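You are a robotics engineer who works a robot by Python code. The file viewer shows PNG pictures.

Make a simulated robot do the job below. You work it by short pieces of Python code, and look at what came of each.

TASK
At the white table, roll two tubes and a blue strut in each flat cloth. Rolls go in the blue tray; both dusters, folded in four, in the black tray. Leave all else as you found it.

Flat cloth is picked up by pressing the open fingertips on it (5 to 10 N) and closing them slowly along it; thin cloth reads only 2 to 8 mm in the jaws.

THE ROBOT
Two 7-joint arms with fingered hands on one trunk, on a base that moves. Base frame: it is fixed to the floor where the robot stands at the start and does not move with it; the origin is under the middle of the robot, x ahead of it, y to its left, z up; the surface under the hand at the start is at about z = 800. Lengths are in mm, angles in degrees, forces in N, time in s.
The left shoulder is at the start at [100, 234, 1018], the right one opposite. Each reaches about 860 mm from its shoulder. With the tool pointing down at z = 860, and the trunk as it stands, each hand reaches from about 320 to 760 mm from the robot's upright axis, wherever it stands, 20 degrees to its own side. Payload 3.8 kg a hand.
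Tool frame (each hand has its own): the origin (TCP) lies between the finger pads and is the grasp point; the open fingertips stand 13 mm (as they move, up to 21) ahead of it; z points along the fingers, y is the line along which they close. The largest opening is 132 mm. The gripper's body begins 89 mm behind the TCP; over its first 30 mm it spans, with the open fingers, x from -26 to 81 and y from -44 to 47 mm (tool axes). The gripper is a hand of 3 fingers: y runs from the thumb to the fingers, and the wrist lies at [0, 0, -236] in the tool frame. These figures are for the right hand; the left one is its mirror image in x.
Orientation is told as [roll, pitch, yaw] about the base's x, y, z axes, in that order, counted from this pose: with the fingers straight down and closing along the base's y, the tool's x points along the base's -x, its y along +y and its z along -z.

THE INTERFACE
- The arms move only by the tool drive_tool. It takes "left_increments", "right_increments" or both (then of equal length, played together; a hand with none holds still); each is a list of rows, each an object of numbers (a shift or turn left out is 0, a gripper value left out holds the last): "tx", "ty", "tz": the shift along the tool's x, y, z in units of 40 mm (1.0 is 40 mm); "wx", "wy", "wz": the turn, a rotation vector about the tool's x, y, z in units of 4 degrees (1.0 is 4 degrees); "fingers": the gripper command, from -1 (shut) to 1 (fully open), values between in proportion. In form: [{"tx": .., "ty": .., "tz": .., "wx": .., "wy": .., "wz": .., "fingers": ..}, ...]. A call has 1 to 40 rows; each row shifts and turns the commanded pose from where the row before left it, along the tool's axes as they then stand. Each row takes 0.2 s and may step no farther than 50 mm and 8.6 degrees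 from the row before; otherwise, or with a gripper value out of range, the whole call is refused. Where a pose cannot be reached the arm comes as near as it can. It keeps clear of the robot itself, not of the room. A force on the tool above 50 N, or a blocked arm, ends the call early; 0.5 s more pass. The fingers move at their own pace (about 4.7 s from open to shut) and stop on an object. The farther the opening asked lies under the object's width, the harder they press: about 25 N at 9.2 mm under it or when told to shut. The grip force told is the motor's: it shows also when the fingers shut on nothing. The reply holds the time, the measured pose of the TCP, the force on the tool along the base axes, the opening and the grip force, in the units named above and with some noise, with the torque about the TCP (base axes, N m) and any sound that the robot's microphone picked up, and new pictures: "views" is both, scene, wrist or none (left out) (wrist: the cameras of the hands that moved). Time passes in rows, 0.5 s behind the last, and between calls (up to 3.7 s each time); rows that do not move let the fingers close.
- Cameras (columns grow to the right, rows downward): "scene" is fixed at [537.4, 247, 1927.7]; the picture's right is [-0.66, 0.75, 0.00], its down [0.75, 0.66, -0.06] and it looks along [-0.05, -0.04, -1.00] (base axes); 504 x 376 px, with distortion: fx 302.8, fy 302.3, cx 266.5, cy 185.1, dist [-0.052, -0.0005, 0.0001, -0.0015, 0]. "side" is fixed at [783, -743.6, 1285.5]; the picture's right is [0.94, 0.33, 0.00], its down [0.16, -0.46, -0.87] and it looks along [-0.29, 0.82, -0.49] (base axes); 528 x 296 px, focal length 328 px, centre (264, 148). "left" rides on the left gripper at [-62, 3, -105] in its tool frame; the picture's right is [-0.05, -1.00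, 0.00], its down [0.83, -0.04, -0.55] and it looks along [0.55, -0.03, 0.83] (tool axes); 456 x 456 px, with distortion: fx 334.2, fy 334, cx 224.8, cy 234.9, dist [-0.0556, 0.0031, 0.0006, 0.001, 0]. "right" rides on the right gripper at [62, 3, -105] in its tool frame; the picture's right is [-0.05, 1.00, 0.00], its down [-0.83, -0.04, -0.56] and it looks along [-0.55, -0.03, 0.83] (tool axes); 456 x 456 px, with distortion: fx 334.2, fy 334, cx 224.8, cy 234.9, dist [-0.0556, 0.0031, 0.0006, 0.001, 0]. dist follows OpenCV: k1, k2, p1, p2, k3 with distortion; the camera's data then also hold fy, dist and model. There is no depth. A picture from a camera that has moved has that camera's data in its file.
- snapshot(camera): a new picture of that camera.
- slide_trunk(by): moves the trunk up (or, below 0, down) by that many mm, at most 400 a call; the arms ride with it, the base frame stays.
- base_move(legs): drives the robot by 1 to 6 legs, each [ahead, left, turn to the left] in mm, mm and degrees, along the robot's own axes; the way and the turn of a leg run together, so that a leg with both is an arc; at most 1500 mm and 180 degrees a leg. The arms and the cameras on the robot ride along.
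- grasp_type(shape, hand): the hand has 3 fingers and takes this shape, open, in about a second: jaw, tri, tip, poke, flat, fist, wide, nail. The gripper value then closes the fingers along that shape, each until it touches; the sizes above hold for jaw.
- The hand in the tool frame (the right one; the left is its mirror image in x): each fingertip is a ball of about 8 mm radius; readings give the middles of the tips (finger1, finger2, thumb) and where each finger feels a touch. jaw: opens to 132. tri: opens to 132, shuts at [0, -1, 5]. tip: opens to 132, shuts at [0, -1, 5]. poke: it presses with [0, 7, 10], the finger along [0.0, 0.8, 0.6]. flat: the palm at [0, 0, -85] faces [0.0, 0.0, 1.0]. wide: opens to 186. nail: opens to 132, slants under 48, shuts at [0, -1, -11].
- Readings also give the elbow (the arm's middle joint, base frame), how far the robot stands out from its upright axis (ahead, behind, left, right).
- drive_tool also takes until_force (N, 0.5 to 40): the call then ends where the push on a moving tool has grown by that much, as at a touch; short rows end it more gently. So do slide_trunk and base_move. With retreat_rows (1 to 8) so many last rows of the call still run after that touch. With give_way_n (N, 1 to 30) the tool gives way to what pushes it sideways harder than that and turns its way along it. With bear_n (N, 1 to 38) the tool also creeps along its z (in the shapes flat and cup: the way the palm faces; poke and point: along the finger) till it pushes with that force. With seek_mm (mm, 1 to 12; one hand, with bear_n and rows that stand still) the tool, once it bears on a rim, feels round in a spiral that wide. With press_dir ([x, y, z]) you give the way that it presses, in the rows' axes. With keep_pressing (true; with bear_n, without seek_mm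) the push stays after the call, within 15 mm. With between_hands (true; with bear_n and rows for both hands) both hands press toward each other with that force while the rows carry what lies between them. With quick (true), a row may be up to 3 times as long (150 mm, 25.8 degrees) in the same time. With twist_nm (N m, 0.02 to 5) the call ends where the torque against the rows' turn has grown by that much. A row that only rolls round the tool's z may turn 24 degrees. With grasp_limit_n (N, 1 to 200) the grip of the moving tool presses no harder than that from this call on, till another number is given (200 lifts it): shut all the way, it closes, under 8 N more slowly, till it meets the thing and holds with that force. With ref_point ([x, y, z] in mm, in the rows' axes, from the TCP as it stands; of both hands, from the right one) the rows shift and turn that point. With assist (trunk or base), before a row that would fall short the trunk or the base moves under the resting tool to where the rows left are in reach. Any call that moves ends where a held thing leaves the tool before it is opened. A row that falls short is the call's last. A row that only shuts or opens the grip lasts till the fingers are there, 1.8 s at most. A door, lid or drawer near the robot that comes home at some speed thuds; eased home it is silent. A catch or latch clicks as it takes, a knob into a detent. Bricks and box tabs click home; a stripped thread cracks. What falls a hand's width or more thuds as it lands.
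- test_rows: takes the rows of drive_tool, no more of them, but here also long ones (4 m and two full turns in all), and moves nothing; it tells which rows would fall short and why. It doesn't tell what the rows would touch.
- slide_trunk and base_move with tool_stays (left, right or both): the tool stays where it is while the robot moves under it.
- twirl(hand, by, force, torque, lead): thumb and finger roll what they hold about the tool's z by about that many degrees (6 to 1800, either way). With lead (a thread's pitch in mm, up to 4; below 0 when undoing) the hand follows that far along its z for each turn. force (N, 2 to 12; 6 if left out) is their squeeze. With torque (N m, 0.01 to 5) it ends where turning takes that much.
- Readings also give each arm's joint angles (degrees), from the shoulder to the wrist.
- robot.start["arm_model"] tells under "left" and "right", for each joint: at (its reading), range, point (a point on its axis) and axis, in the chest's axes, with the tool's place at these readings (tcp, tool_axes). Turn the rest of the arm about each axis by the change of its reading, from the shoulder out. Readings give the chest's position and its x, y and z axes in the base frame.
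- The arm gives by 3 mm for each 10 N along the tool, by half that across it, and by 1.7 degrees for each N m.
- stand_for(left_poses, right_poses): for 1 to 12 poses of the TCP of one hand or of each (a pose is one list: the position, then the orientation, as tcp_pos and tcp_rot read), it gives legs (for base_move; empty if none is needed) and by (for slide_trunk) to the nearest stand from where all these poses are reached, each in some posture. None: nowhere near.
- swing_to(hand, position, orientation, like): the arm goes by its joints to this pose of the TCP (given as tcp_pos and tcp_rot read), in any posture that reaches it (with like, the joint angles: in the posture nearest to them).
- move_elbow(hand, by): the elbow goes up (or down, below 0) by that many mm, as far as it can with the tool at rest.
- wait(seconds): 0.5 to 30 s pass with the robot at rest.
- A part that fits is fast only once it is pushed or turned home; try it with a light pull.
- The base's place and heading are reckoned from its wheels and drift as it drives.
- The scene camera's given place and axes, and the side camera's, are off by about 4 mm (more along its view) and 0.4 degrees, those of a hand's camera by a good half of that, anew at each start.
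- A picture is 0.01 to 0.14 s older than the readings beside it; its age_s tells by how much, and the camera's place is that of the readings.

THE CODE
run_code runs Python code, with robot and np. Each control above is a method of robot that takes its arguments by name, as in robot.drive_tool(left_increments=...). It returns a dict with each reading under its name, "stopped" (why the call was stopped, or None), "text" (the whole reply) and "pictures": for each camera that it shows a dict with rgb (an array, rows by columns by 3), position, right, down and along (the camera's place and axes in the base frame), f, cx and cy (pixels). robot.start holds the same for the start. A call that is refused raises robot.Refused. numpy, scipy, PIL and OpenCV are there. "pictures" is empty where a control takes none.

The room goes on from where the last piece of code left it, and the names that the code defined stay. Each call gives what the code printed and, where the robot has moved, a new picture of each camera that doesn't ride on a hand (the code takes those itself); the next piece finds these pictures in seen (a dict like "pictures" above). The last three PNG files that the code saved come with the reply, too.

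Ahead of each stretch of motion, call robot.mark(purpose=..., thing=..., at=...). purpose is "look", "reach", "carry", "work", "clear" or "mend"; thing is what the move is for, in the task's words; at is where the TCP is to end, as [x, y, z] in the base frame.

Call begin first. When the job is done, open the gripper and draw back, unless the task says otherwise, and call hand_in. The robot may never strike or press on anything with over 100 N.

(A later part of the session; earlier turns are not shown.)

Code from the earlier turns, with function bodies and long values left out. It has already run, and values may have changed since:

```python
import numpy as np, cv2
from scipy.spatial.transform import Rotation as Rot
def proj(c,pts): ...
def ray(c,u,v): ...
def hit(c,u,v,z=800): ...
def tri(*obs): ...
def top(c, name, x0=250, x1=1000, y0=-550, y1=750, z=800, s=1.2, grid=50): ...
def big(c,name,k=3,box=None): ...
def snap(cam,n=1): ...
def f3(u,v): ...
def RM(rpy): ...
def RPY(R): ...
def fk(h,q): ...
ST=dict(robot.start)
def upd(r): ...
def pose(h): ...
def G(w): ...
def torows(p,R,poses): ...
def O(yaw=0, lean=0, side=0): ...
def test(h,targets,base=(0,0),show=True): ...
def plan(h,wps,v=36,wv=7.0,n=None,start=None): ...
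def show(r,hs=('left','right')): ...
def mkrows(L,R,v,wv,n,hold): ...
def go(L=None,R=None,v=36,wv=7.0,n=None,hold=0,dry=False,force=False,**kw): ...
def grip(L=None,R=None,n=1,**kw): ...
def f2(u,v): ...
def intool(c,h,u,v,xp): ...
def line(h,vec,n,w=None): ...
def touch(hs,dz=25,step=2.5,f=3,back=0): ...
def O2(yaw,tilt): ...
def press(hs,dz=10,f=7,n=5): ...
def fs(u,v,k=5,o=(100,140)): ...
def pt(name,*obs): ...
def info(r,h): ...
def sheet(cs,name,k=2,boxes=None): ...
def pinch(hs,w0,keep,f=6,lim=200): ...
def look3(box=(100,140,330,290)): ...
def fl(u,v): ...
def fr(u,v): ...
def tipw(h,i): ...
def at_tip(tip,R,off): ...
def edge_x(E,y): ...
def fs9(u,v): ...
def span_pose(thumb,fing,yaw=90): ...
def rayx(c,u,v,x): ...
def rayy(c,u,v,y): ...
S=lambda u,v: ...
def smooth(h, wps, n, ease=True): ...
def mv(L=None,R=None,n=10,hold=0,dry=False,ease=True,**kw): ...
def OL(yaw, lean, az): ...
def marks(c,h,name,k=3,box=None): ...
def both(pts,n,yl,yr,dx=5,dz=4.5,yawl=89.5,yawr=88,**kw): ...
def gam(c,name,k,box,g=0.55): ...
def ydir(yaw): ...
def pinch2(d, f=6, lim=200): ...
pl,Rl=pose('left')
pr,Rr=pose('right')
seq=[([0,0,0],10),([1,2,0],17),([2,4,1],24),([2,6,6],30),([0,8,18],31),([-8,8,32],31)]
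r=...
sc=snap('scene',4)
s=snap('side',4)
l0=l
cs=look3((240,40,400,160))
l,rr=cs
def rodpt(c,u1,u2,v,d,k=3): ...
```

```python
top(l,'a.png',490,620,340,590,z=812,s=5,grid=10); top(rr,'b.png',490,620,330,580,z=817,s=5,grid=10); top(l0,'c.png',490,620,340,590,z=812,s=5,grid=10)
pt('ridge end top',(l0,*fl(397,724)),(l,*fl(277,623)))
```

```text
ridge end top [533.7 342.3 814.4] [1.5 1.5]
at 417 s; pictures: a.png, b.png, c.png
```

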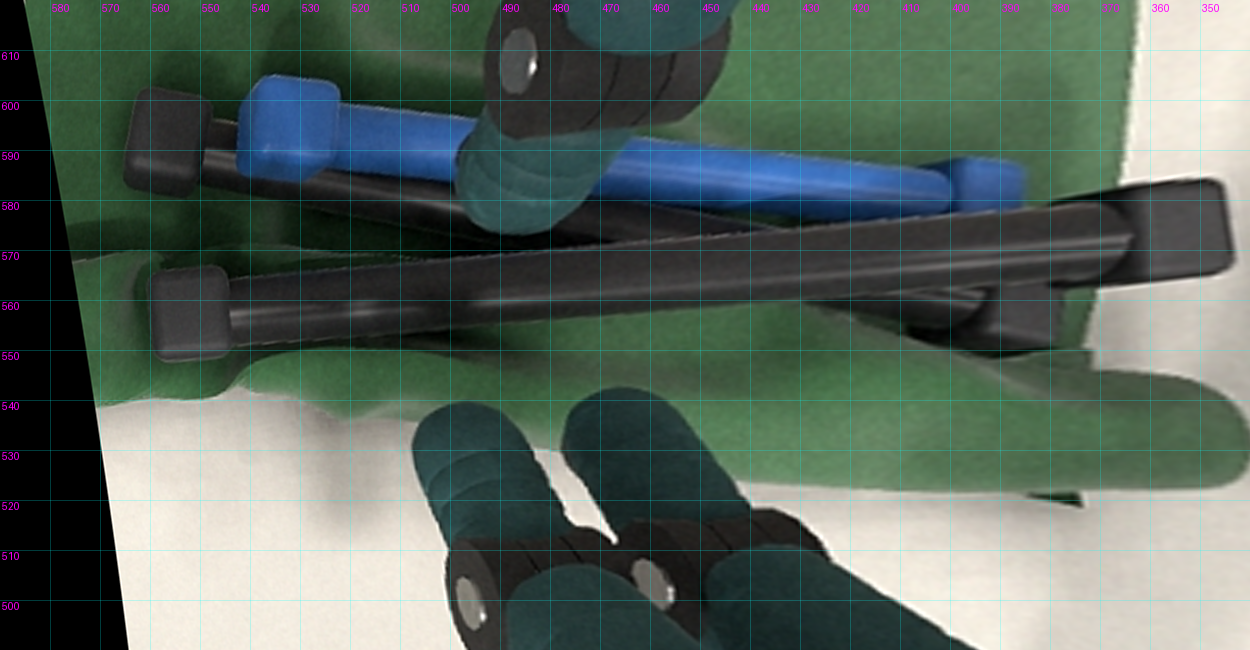

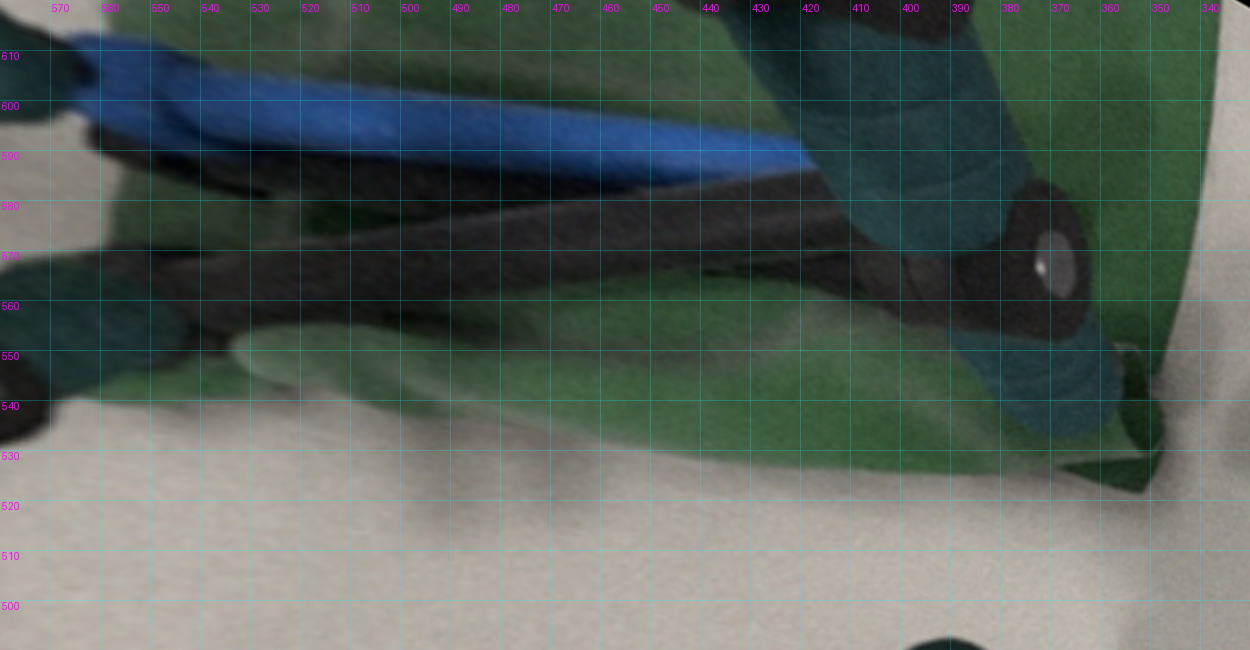

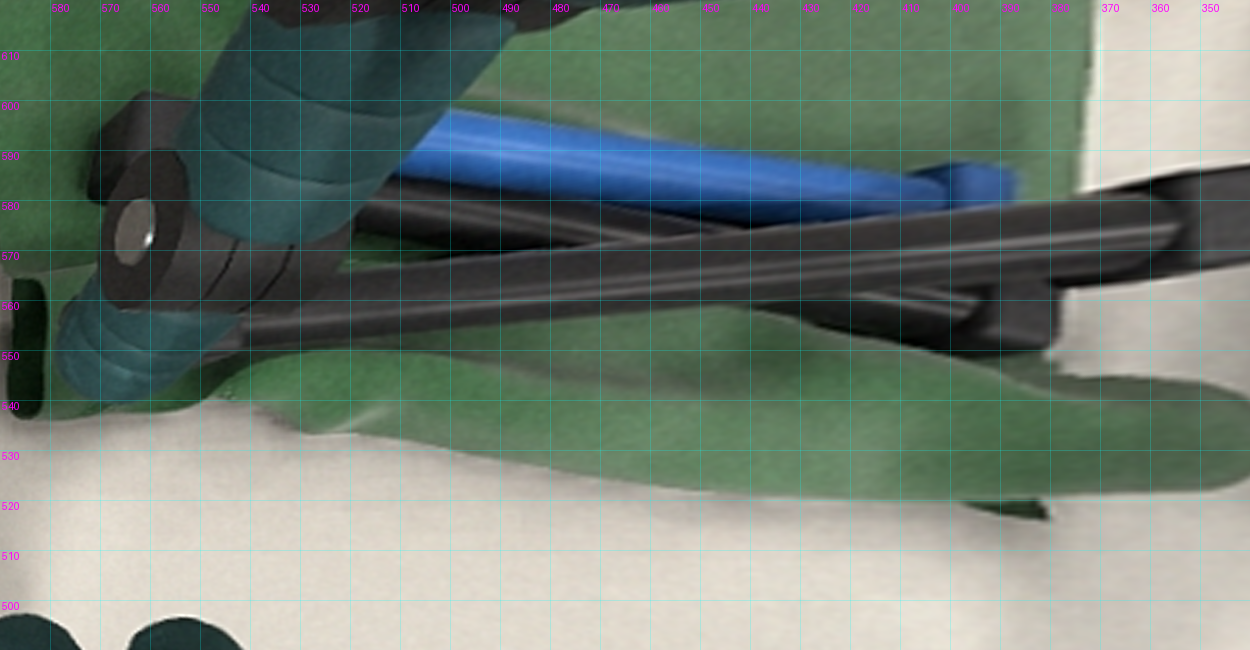

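```python
robot.mark(purpose="mend",thing="green cloth: pull the crumpled flap straight",at=[531,494,817])
mv(L=[([536,497,848],O(88,5),20),([531.5,494,830],O(85,6),20),([531.5,494,816.5],O(85,6),20)],
   R=[([526,357,856],O(87,3),25),([535.5,363,840],O(89,3),25),([535.5,363,823],O(89,3),25)],n=8,hold=1)
cs=look3((240,40,400,160)); l,rr=cs
```

```text
left p [530.6, 494.5, 816.4] rot [-6.0, -0.7, 84.8] F [0.1, 0.3, 0.3] w 20.8 gf 0.0 q [120, 47, -74, 109, -91, 90, 82]
right p [536.3, 362.6, 822.4] rot [-3.2, 0.1, 89.0] F [0.0, -0.2, -0.4] w 26.2 gf 0.0 q [114, 61, -69, 114, 92, -92, -100]
  > left joints allow a turn about the tool's z of: [250.0, -90.0]
  > right joints allow a turn about the tool's z of: [270.0, -70.0]
at 421 s; pictures: scene, side, a.png, c.png
```

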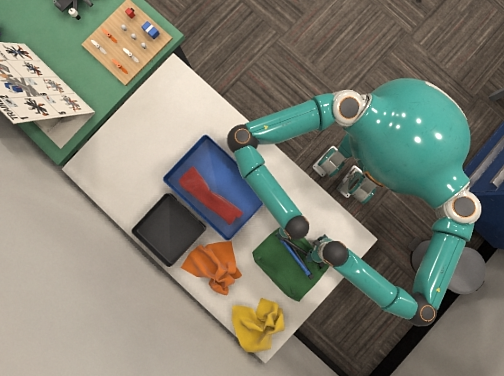

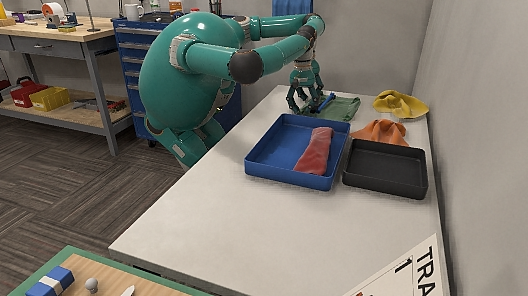

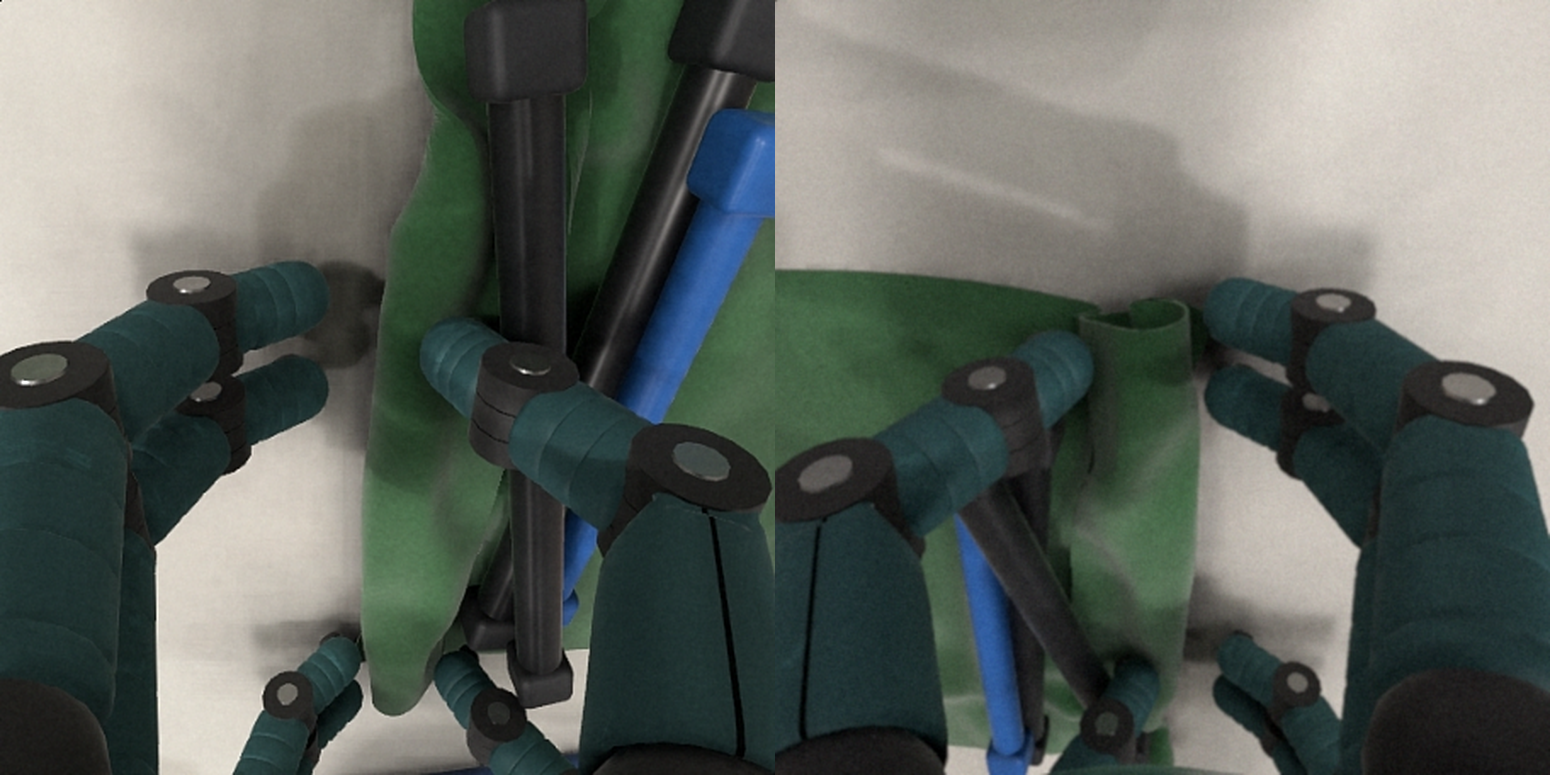

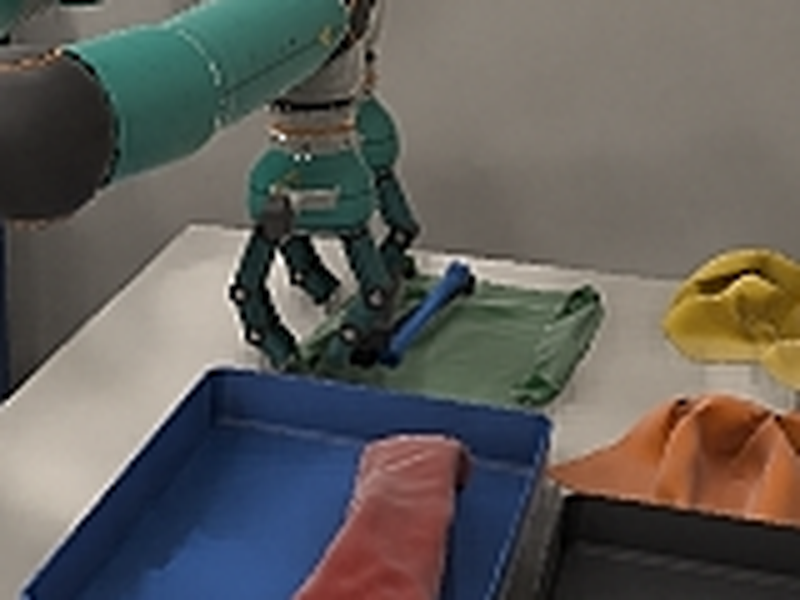

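```python
a=dict(left_increments=[{'fingers':-1,'ty':-2.6/40}]*4+[{'fingers':-1}]+[{}]*3,right_increments=[{'fingers':-1,'ty':-0.8/40}]*4+[{'fingers':-1}]+[{}]*3)
r=upd(robot.drive_tool(**a,grasp_limit_n=200)); show(r,['left','right']); info(r,'left'); info(r,'right')
cs=look3((240,40,400,160)); l,rr=cs
```

```text
left p [541.0, 493.4, 817.8] rot [-6.0, -0.7, 84.8] F [-0.1, 0.0, 0.0] w 0.0 gf 25.0 q [120, 47, -74, 106, -91, 90, 81]
right p [539.0, 362.7, 822.5] rot [-3.2, 0.0, 89.0] F [0.1, -0.1, -0.3] w 0.0 gf 24.7 q [114, 60, -69, 113, 92, -92, -100]
  > left joints allow a turn about the tool's z of: [250.0, -90.0]
  > right joints allow a turn about the tool's z of: [270.0, -70.0]
   tips [[-11.9, -0.9, 5.3], [12.2, -0.8, 4.0], [0.6, -1.4, 3.2]] touch None t 425.0
   tips [[11.9, 3.3, 5.9], [-11.9, 3.2, 6.7], [0.0, -6.2, 4.7]] touch None t 425.0
at 425 s; pictures: scene, side, a.png, c.png
```

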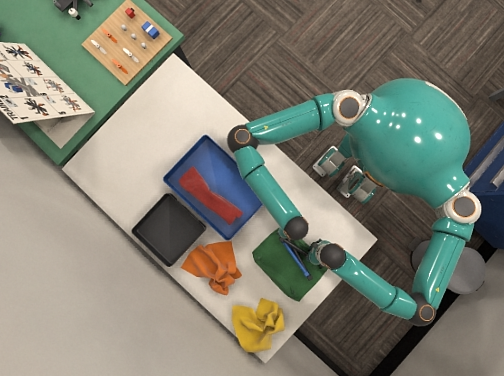

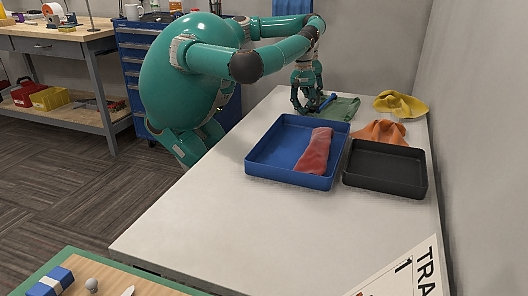

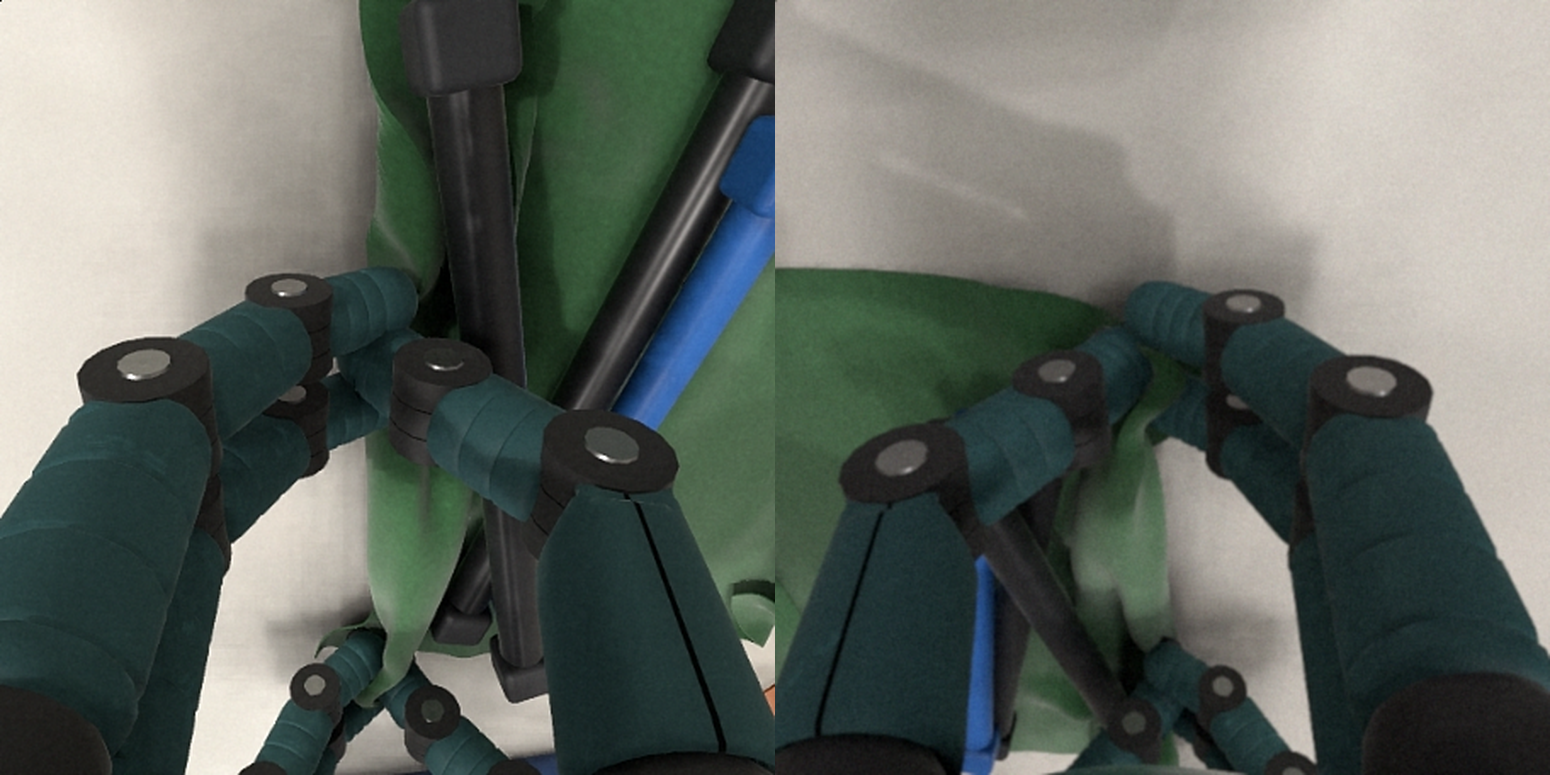

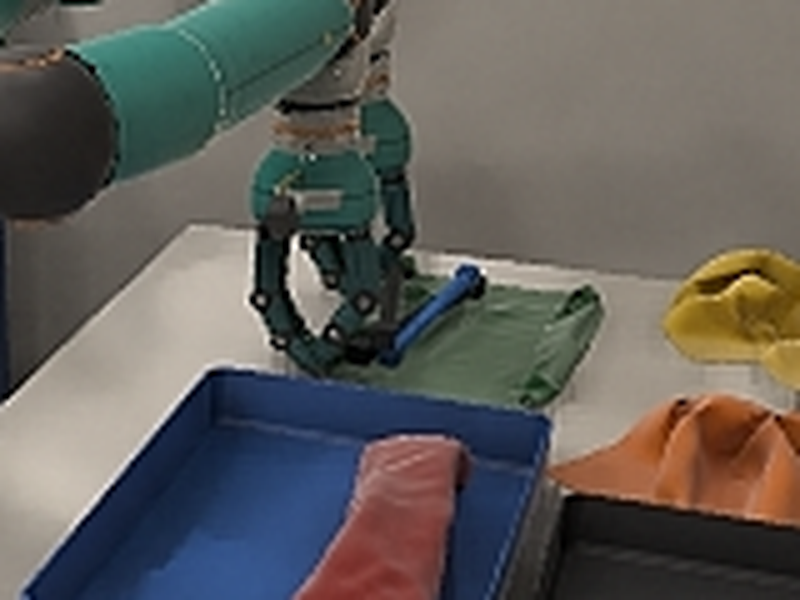

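```python
mv(L=[([538,493.4,842],O(85,6))],R=[([536,364,847],O(89,3))],n=4)
info(ST,'left'); info(ST,'right')
cs=look3((240,40,400,160)); l,rr=cs
```

```text
left p [538.5, 494.2, 841.0] rot [-6.0, -0.7, 84.8] F [-0.1, 0.2, 0.0] w 0.0 gf 24.7 q [122, 47, -72, 106, -89, 92, 81]
right p [536.1, 364.4, 847.2] rot [-2.9, -0.3, 89.0] F [0.2, -0.1, -0.5] w 0.0 gf 25.5 q [116, 61, -67, 112, 95, -94, -100]
  > left joints allow a turn about the tool's z of: [250.0, -90.0]
  > right joints allow a turn about the tool's z of: [270.0, -70.0]
   tips [[-11.9, -0.9, 5.3], [12.2, -0.8, 4.0], [0.6, -1.4, 3.2]] touch [[-12.3, 7.5, 5.8], [11.5, 6.7, 6.7], [-0.6, -6.3, 4.8]] t 426.6
   tips [[12.1, 3.0, 5.6], [-11.9, 3.2, 6.7], [0.0, -7.4, 4.1]] touch [None, None, [-5.2, -57.8, 13.3]] t 426.6
at 428 s; pictures: scene, side, a.png, c.png
```

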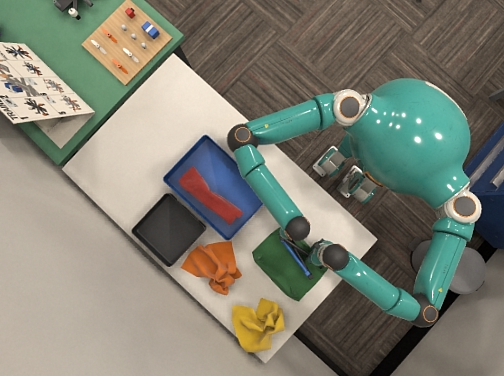

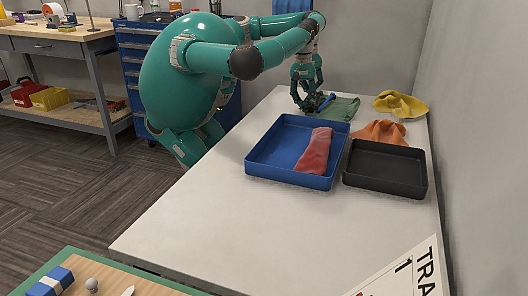

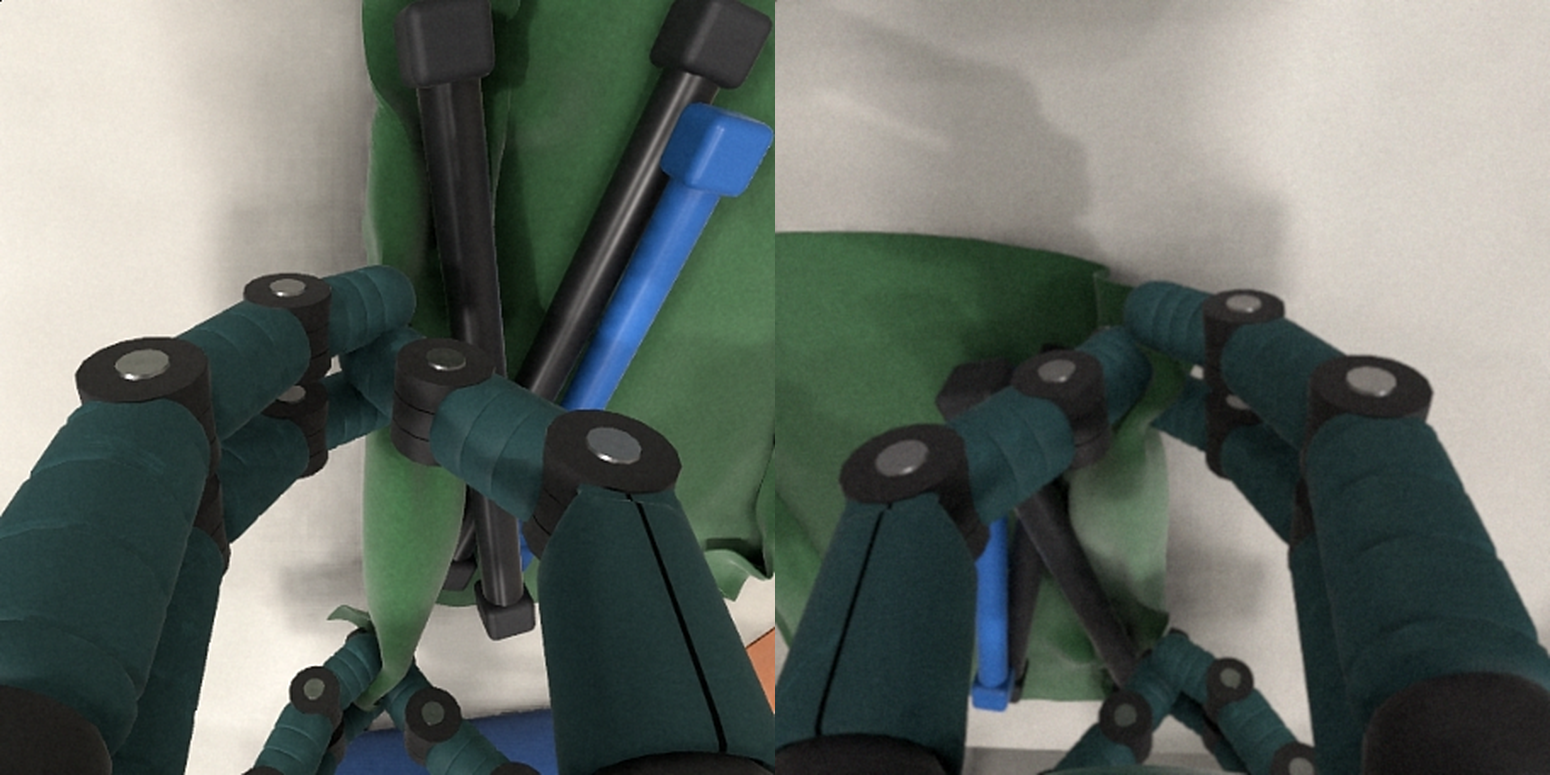

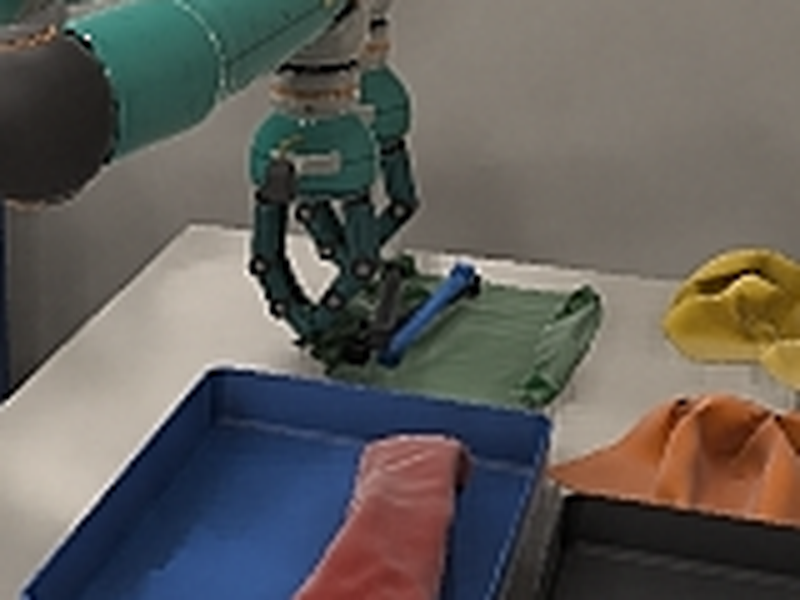

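```python
l=snap('left',2); gam(l,'a.png',3,(0,0,456,456),0.8)
for (u1,u2,v) in [(420,480,100),(430,490,180),(445,498,280),(476,520,540),(483,523,590)]:
    print(rodpt(l,u1,u2,v,13.5,1.7).round(1))
print('B',hit(l,*fl(712,40),815).round(),hit(l,*fl(458,574),812).round(),'strut',hit(l,*fl(722,150),828).round(), hit(rr,*fr(991,697),826).round())
top(l,'b.png',500,660,340,590,z=812,s=5,grid=10)
```

```text
[559.9 542.  804.2]
[560.6 526.2 813.3]
[565.4 500.2 809.3]
[573.5 420.6 826.2]
[578.  393.  824.3]
B [614. 553. 815.] [565. 389. 812.] strut [613. 533. 828.] [622. 538. 826.]
at 428 s; pictures: a.png, b.png
```

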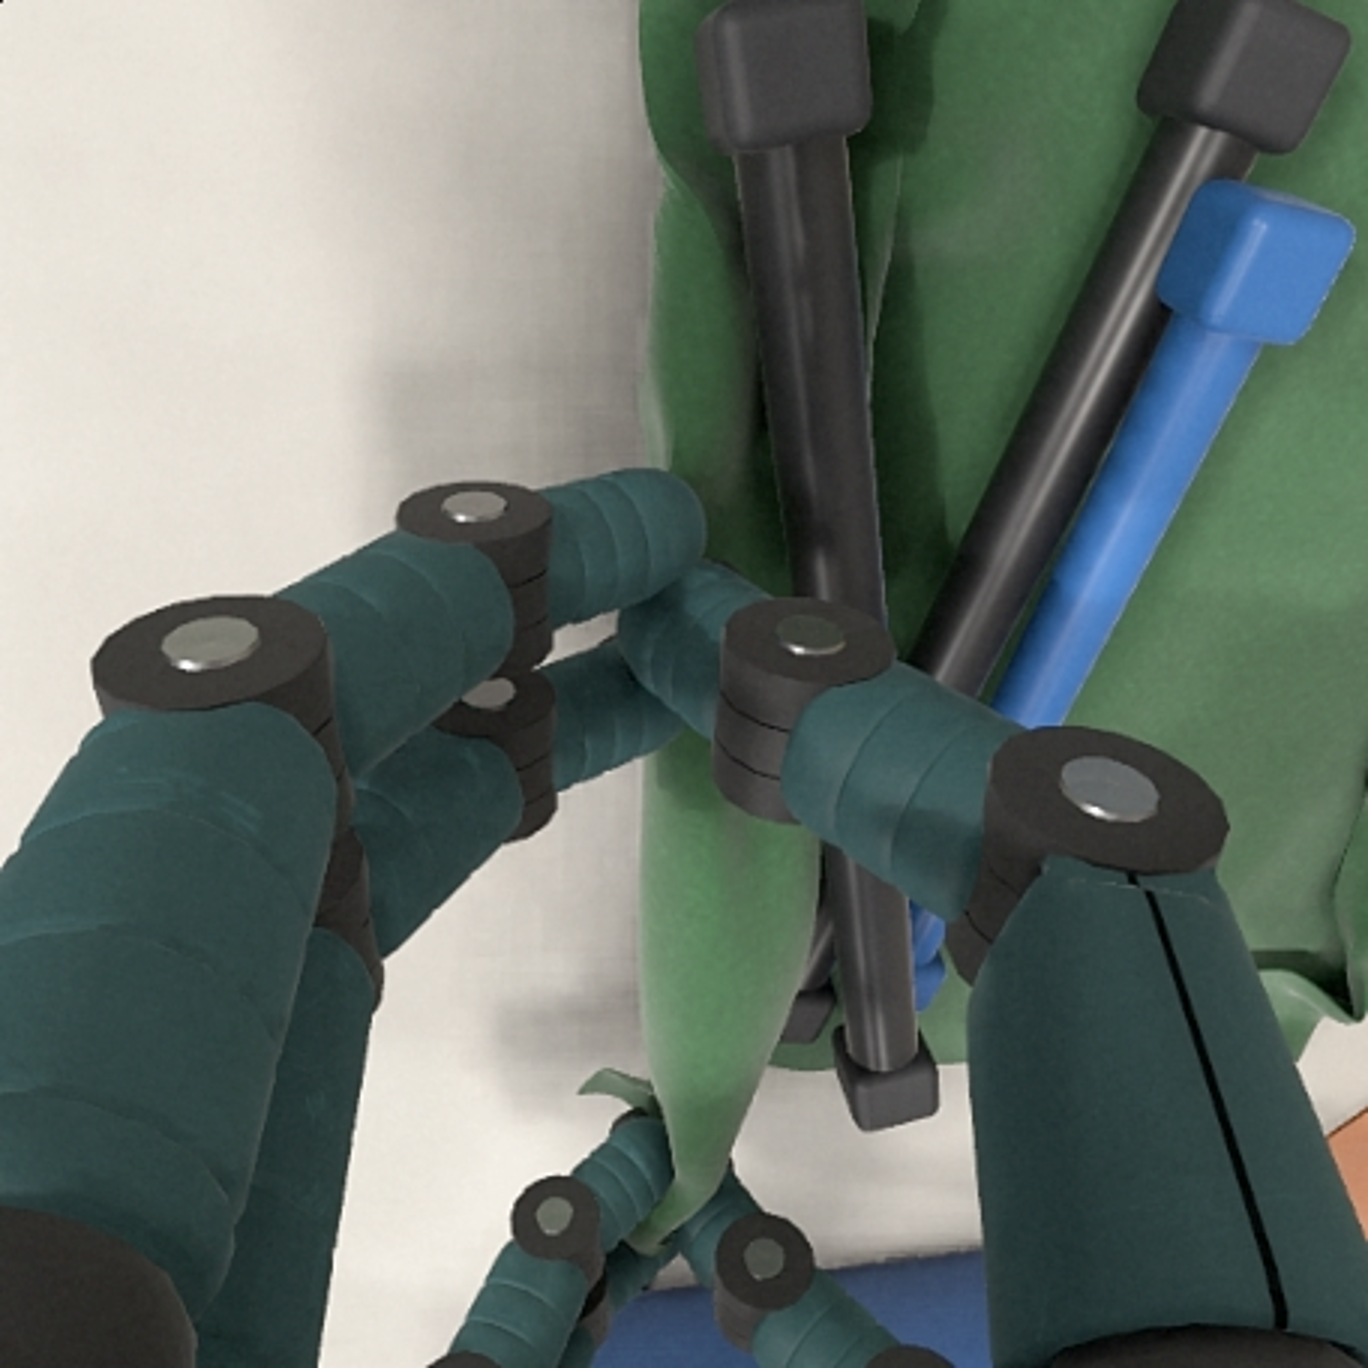

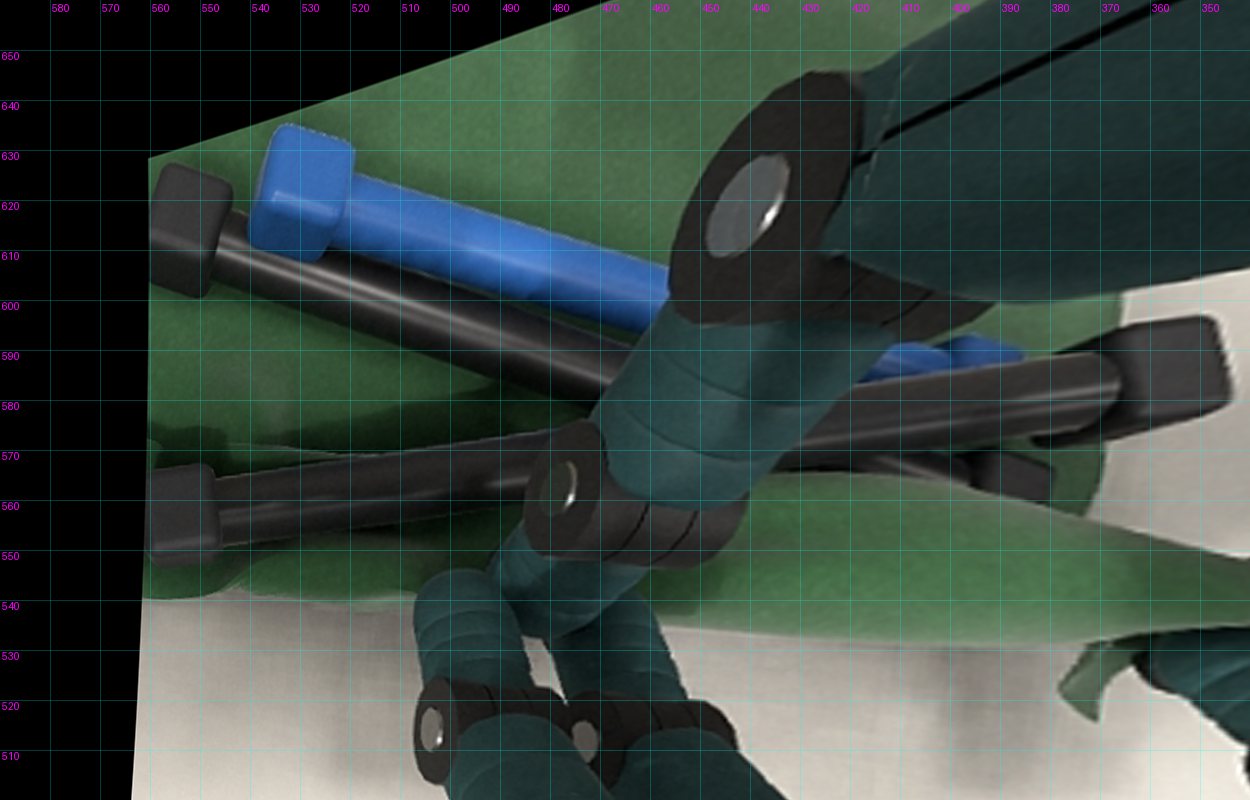

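```python
robot.mark(purpose="mend",thing="crossed tube: lay it parallel on the far side",at=[563,505,819])
mv(L=[([552,501,842],O(92,0),22),([563,505,834],O(97.3,-4,-3),22),([563,505,819],O(97.3,-4,-3),22)],n=7)
r=upd(robot.drive_tool(left_increments=[{'fingers':-1}]*2+[{}]*2,grasp_limit_n=14)); show(r,['left']); info(r,'left')
cs=look3((240,40,400,160)); l,rr=cs
```

```text
left p [563.3, 504.7, 819.5] rot [4.5, 2.4, 97.6] F [-0.2, -0.2, 0.5] w 22.1 gf 0.1 q [117, 47, -71, 94, -82, 92, 81]
  > left joints allow a turn about the tool's z of: [250.0, -90.0]
left p [563.2, 504.7, 819.6] rot [4.4, 2.4, 97.6] F [-0.2, -0.1, 0.5] w 6.5 gf 13.7 q [117, 47, -71, 94, -82, 92, 81]
  > left joints allow a turn about the tool's z of: [250.0, -90.0]
   tips [[-11.8, 12.5, 6.1], [11.8, 11.2, 5.7], [0.4, -12.9, 4.6]] touch [[-11.8, 6.2, 7.2], [10.8, 6.0, 5.3], [0.0, -7.7, 5.2]] t 431.3
at 433 s; pictures: scene, side, a.png, c.png
```

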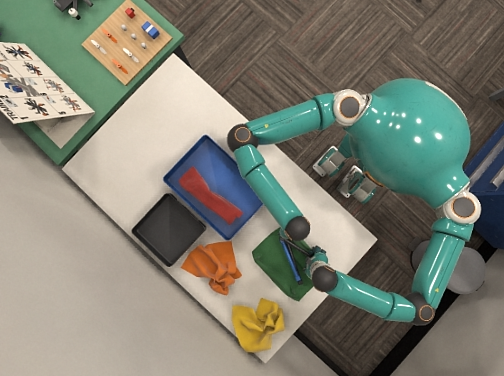

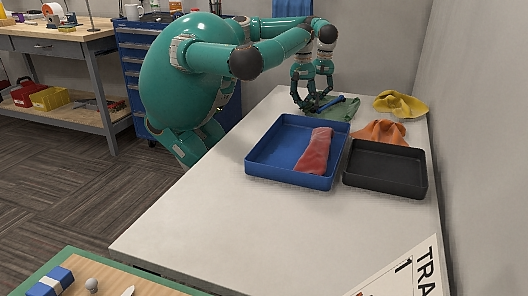

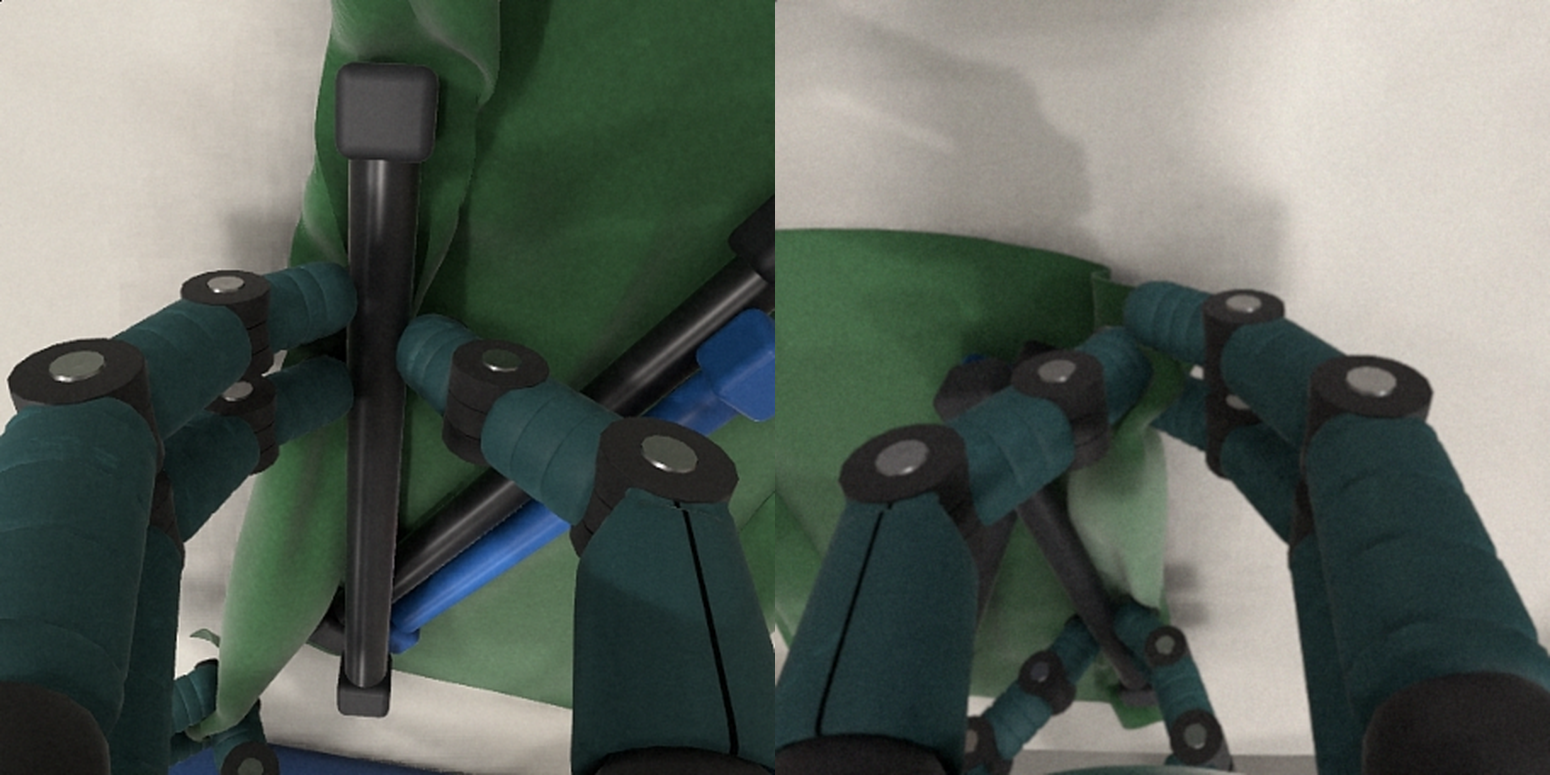

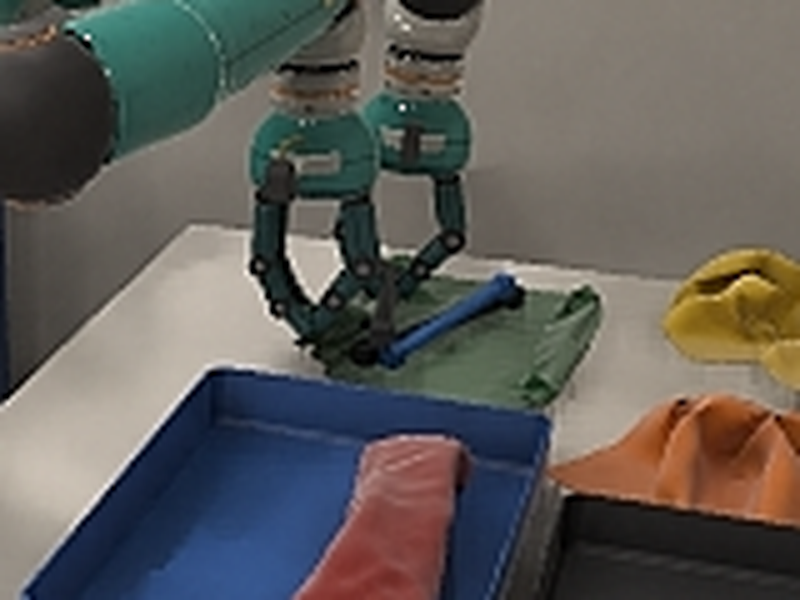

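```python
mv(L=[([562,507,850],O(97,-3,-3)),([555,560,880],O(92,0,-4)),([560,610,885],O(88,0,-4))],
   R=[([530,363,852],O(89,3)),([528,362,880],O(89,2)),([538,362,925],O(89,0))],n=12)
cs=look3((240,40,400,160)); l,rr=cs
sc=snap('scene',2); top(sc,'b.png',440,780,280,660,z=805,s=3,grid=20)
s=snap('side',2); gam(s,'c.png',12,(272,60,372,125),0.7)
```

```text
left p [559.9, 610.1, 884.3] rot [0.0, 4.5, 88.3] F [-0.4, 0.1, 0.2] w 6.5 gf 13.6 q [118, 66, -66, 105, -77, 95, 65]
right p [538.1, 361.8, 925.6] rot [0.0, 0.4, 89.1] F [0.0, -0.3, -0.7] w 0.0 gf 25.6 q [125, 60, -64, 105, 105, -103, -104]
  > left joints allow a turn about the tool's z of: [230.0, -110.0]
  > right joints allow a turn about the tool's z of: [280.0, -70.0]
at 440 s; pictures: scene, side, a.png, b.png, c.png
```

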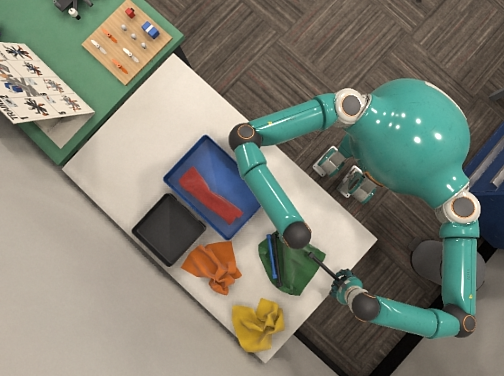

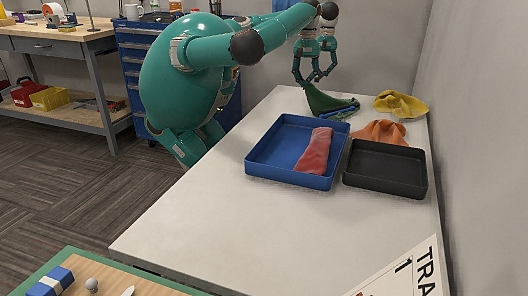

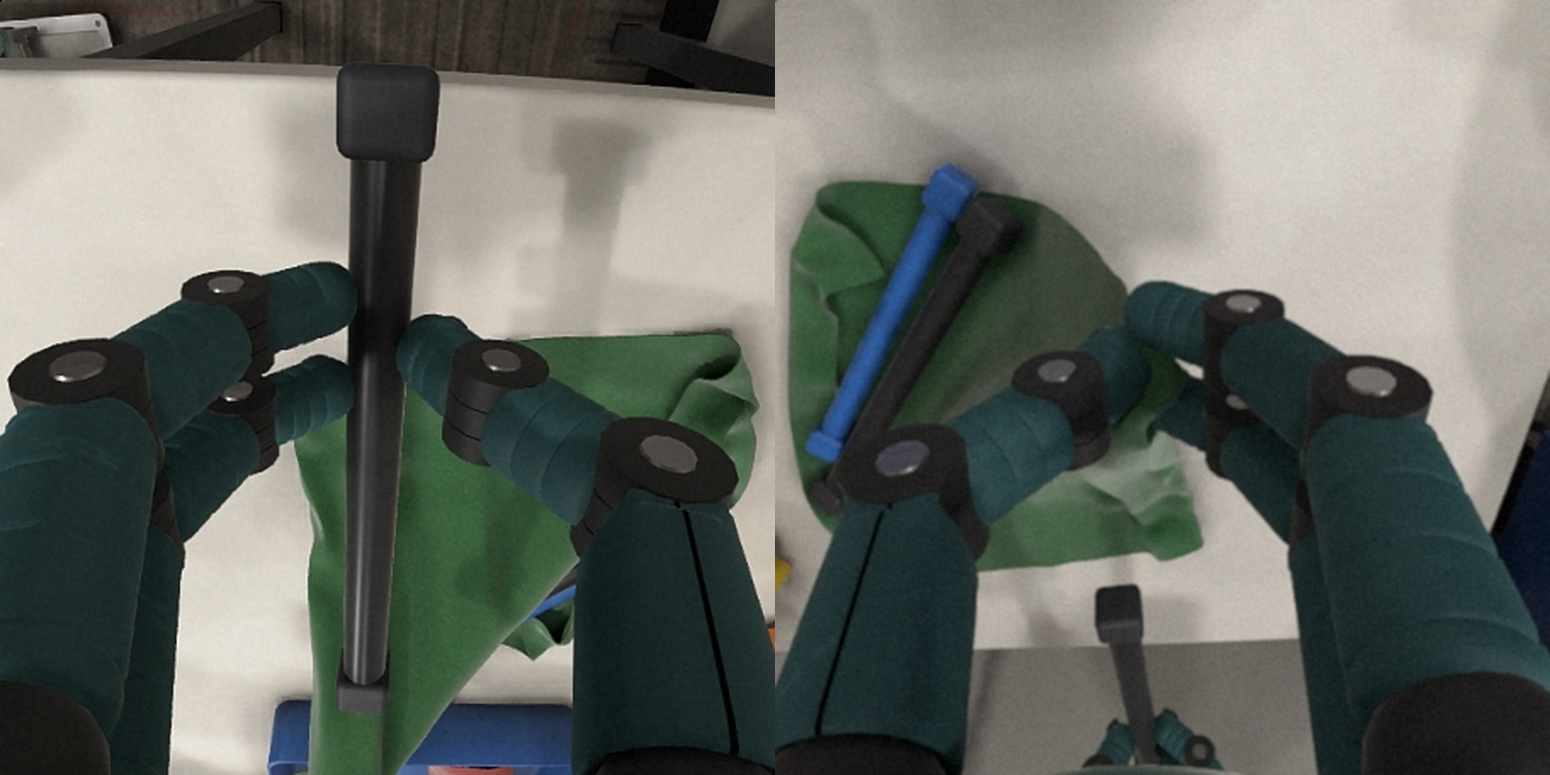

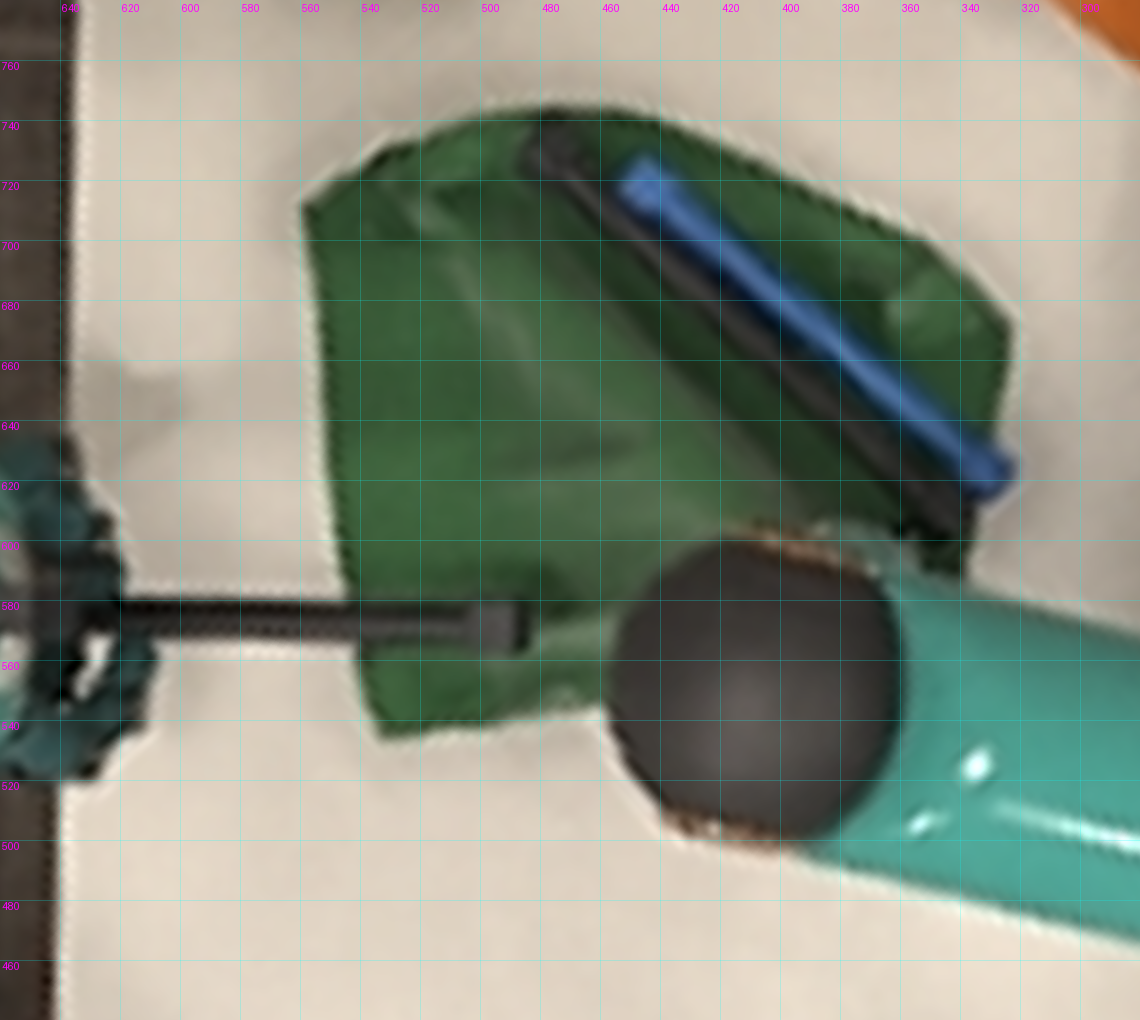

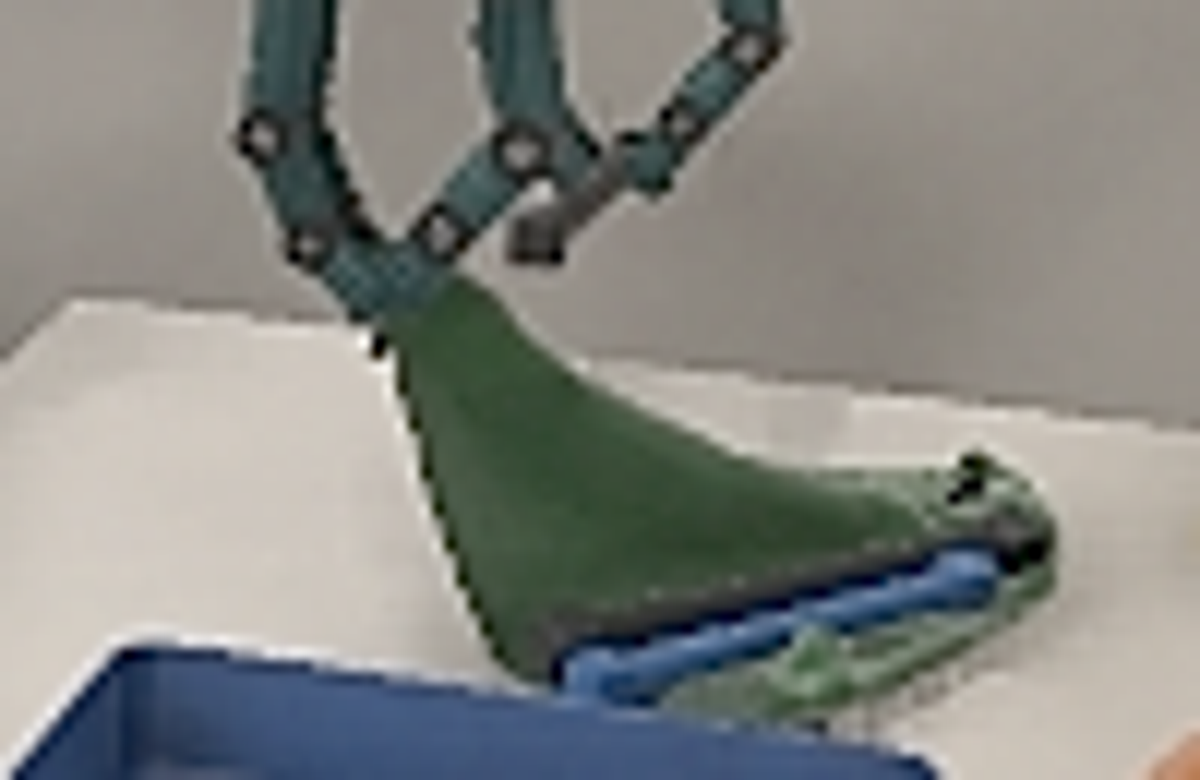

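```python
robot.mark(purpose="mend",thing="tube: park it beside the cloth",at=[585,620,813])
def RL(yaw): return Rot.from_euler('z',yaw-88,degrees=True).as_matrix()@O(88,0,1)
mv(L=[([575,622,865],RL(45)),([585,622,835],RL(2)),([585,622,819],RL(0))],n=13)
r=touch(['left'],dz=12,step=2,f=2)
pl,Rl=pose('left')
r=upd(robot.drive_tool(left_increments=torows(pl,Rl,[(pl+[0,0,0.5],Rl,22),(pl+[0,0,1],Rl,28),(pl+[0,0,3],Rl,30),(pl+[0,0,20],Rl,30)])))
mv(L=[([560,615,862],O(35),30),([515,600,866],O(75),30)],n=11)
cs=look3((240,40,400,160)); l,rr=cs
sc=snap('scene',2); top(sc,'b.png',440,800,260,660,z=805,s=3,grid=20)
s=snap('side',2); gam(s,'c.png',12,(272,60,372,125),0.7)
```

```text
Traceback (most recent call last):
  File "code141", line 4, in <module>
    mv(L=[([575,622,865],RL(45)),([585,622,835],RL(2)),([585,622,819],RL(0))],n=13)
    ~~^^^^^^^^^^^^^^^^^^^^^^^^^^^^^^^^^^^^^^^^^^^^^^^^^^^^^^^^^^^^^^^^^^^^^^^^^^^^^
  File "code78", line 25, in mv
    r=upd(robot.drive_tool(**a,**kw)); show(r,[k.split('_')[0] for k in a]); return r
          ~~~~~~~~~~~~~~~~^^^^^^^^^^
Refused: row 6 steps farther than a row can; nothing moved
at 440 s; pictures: scene, side
```

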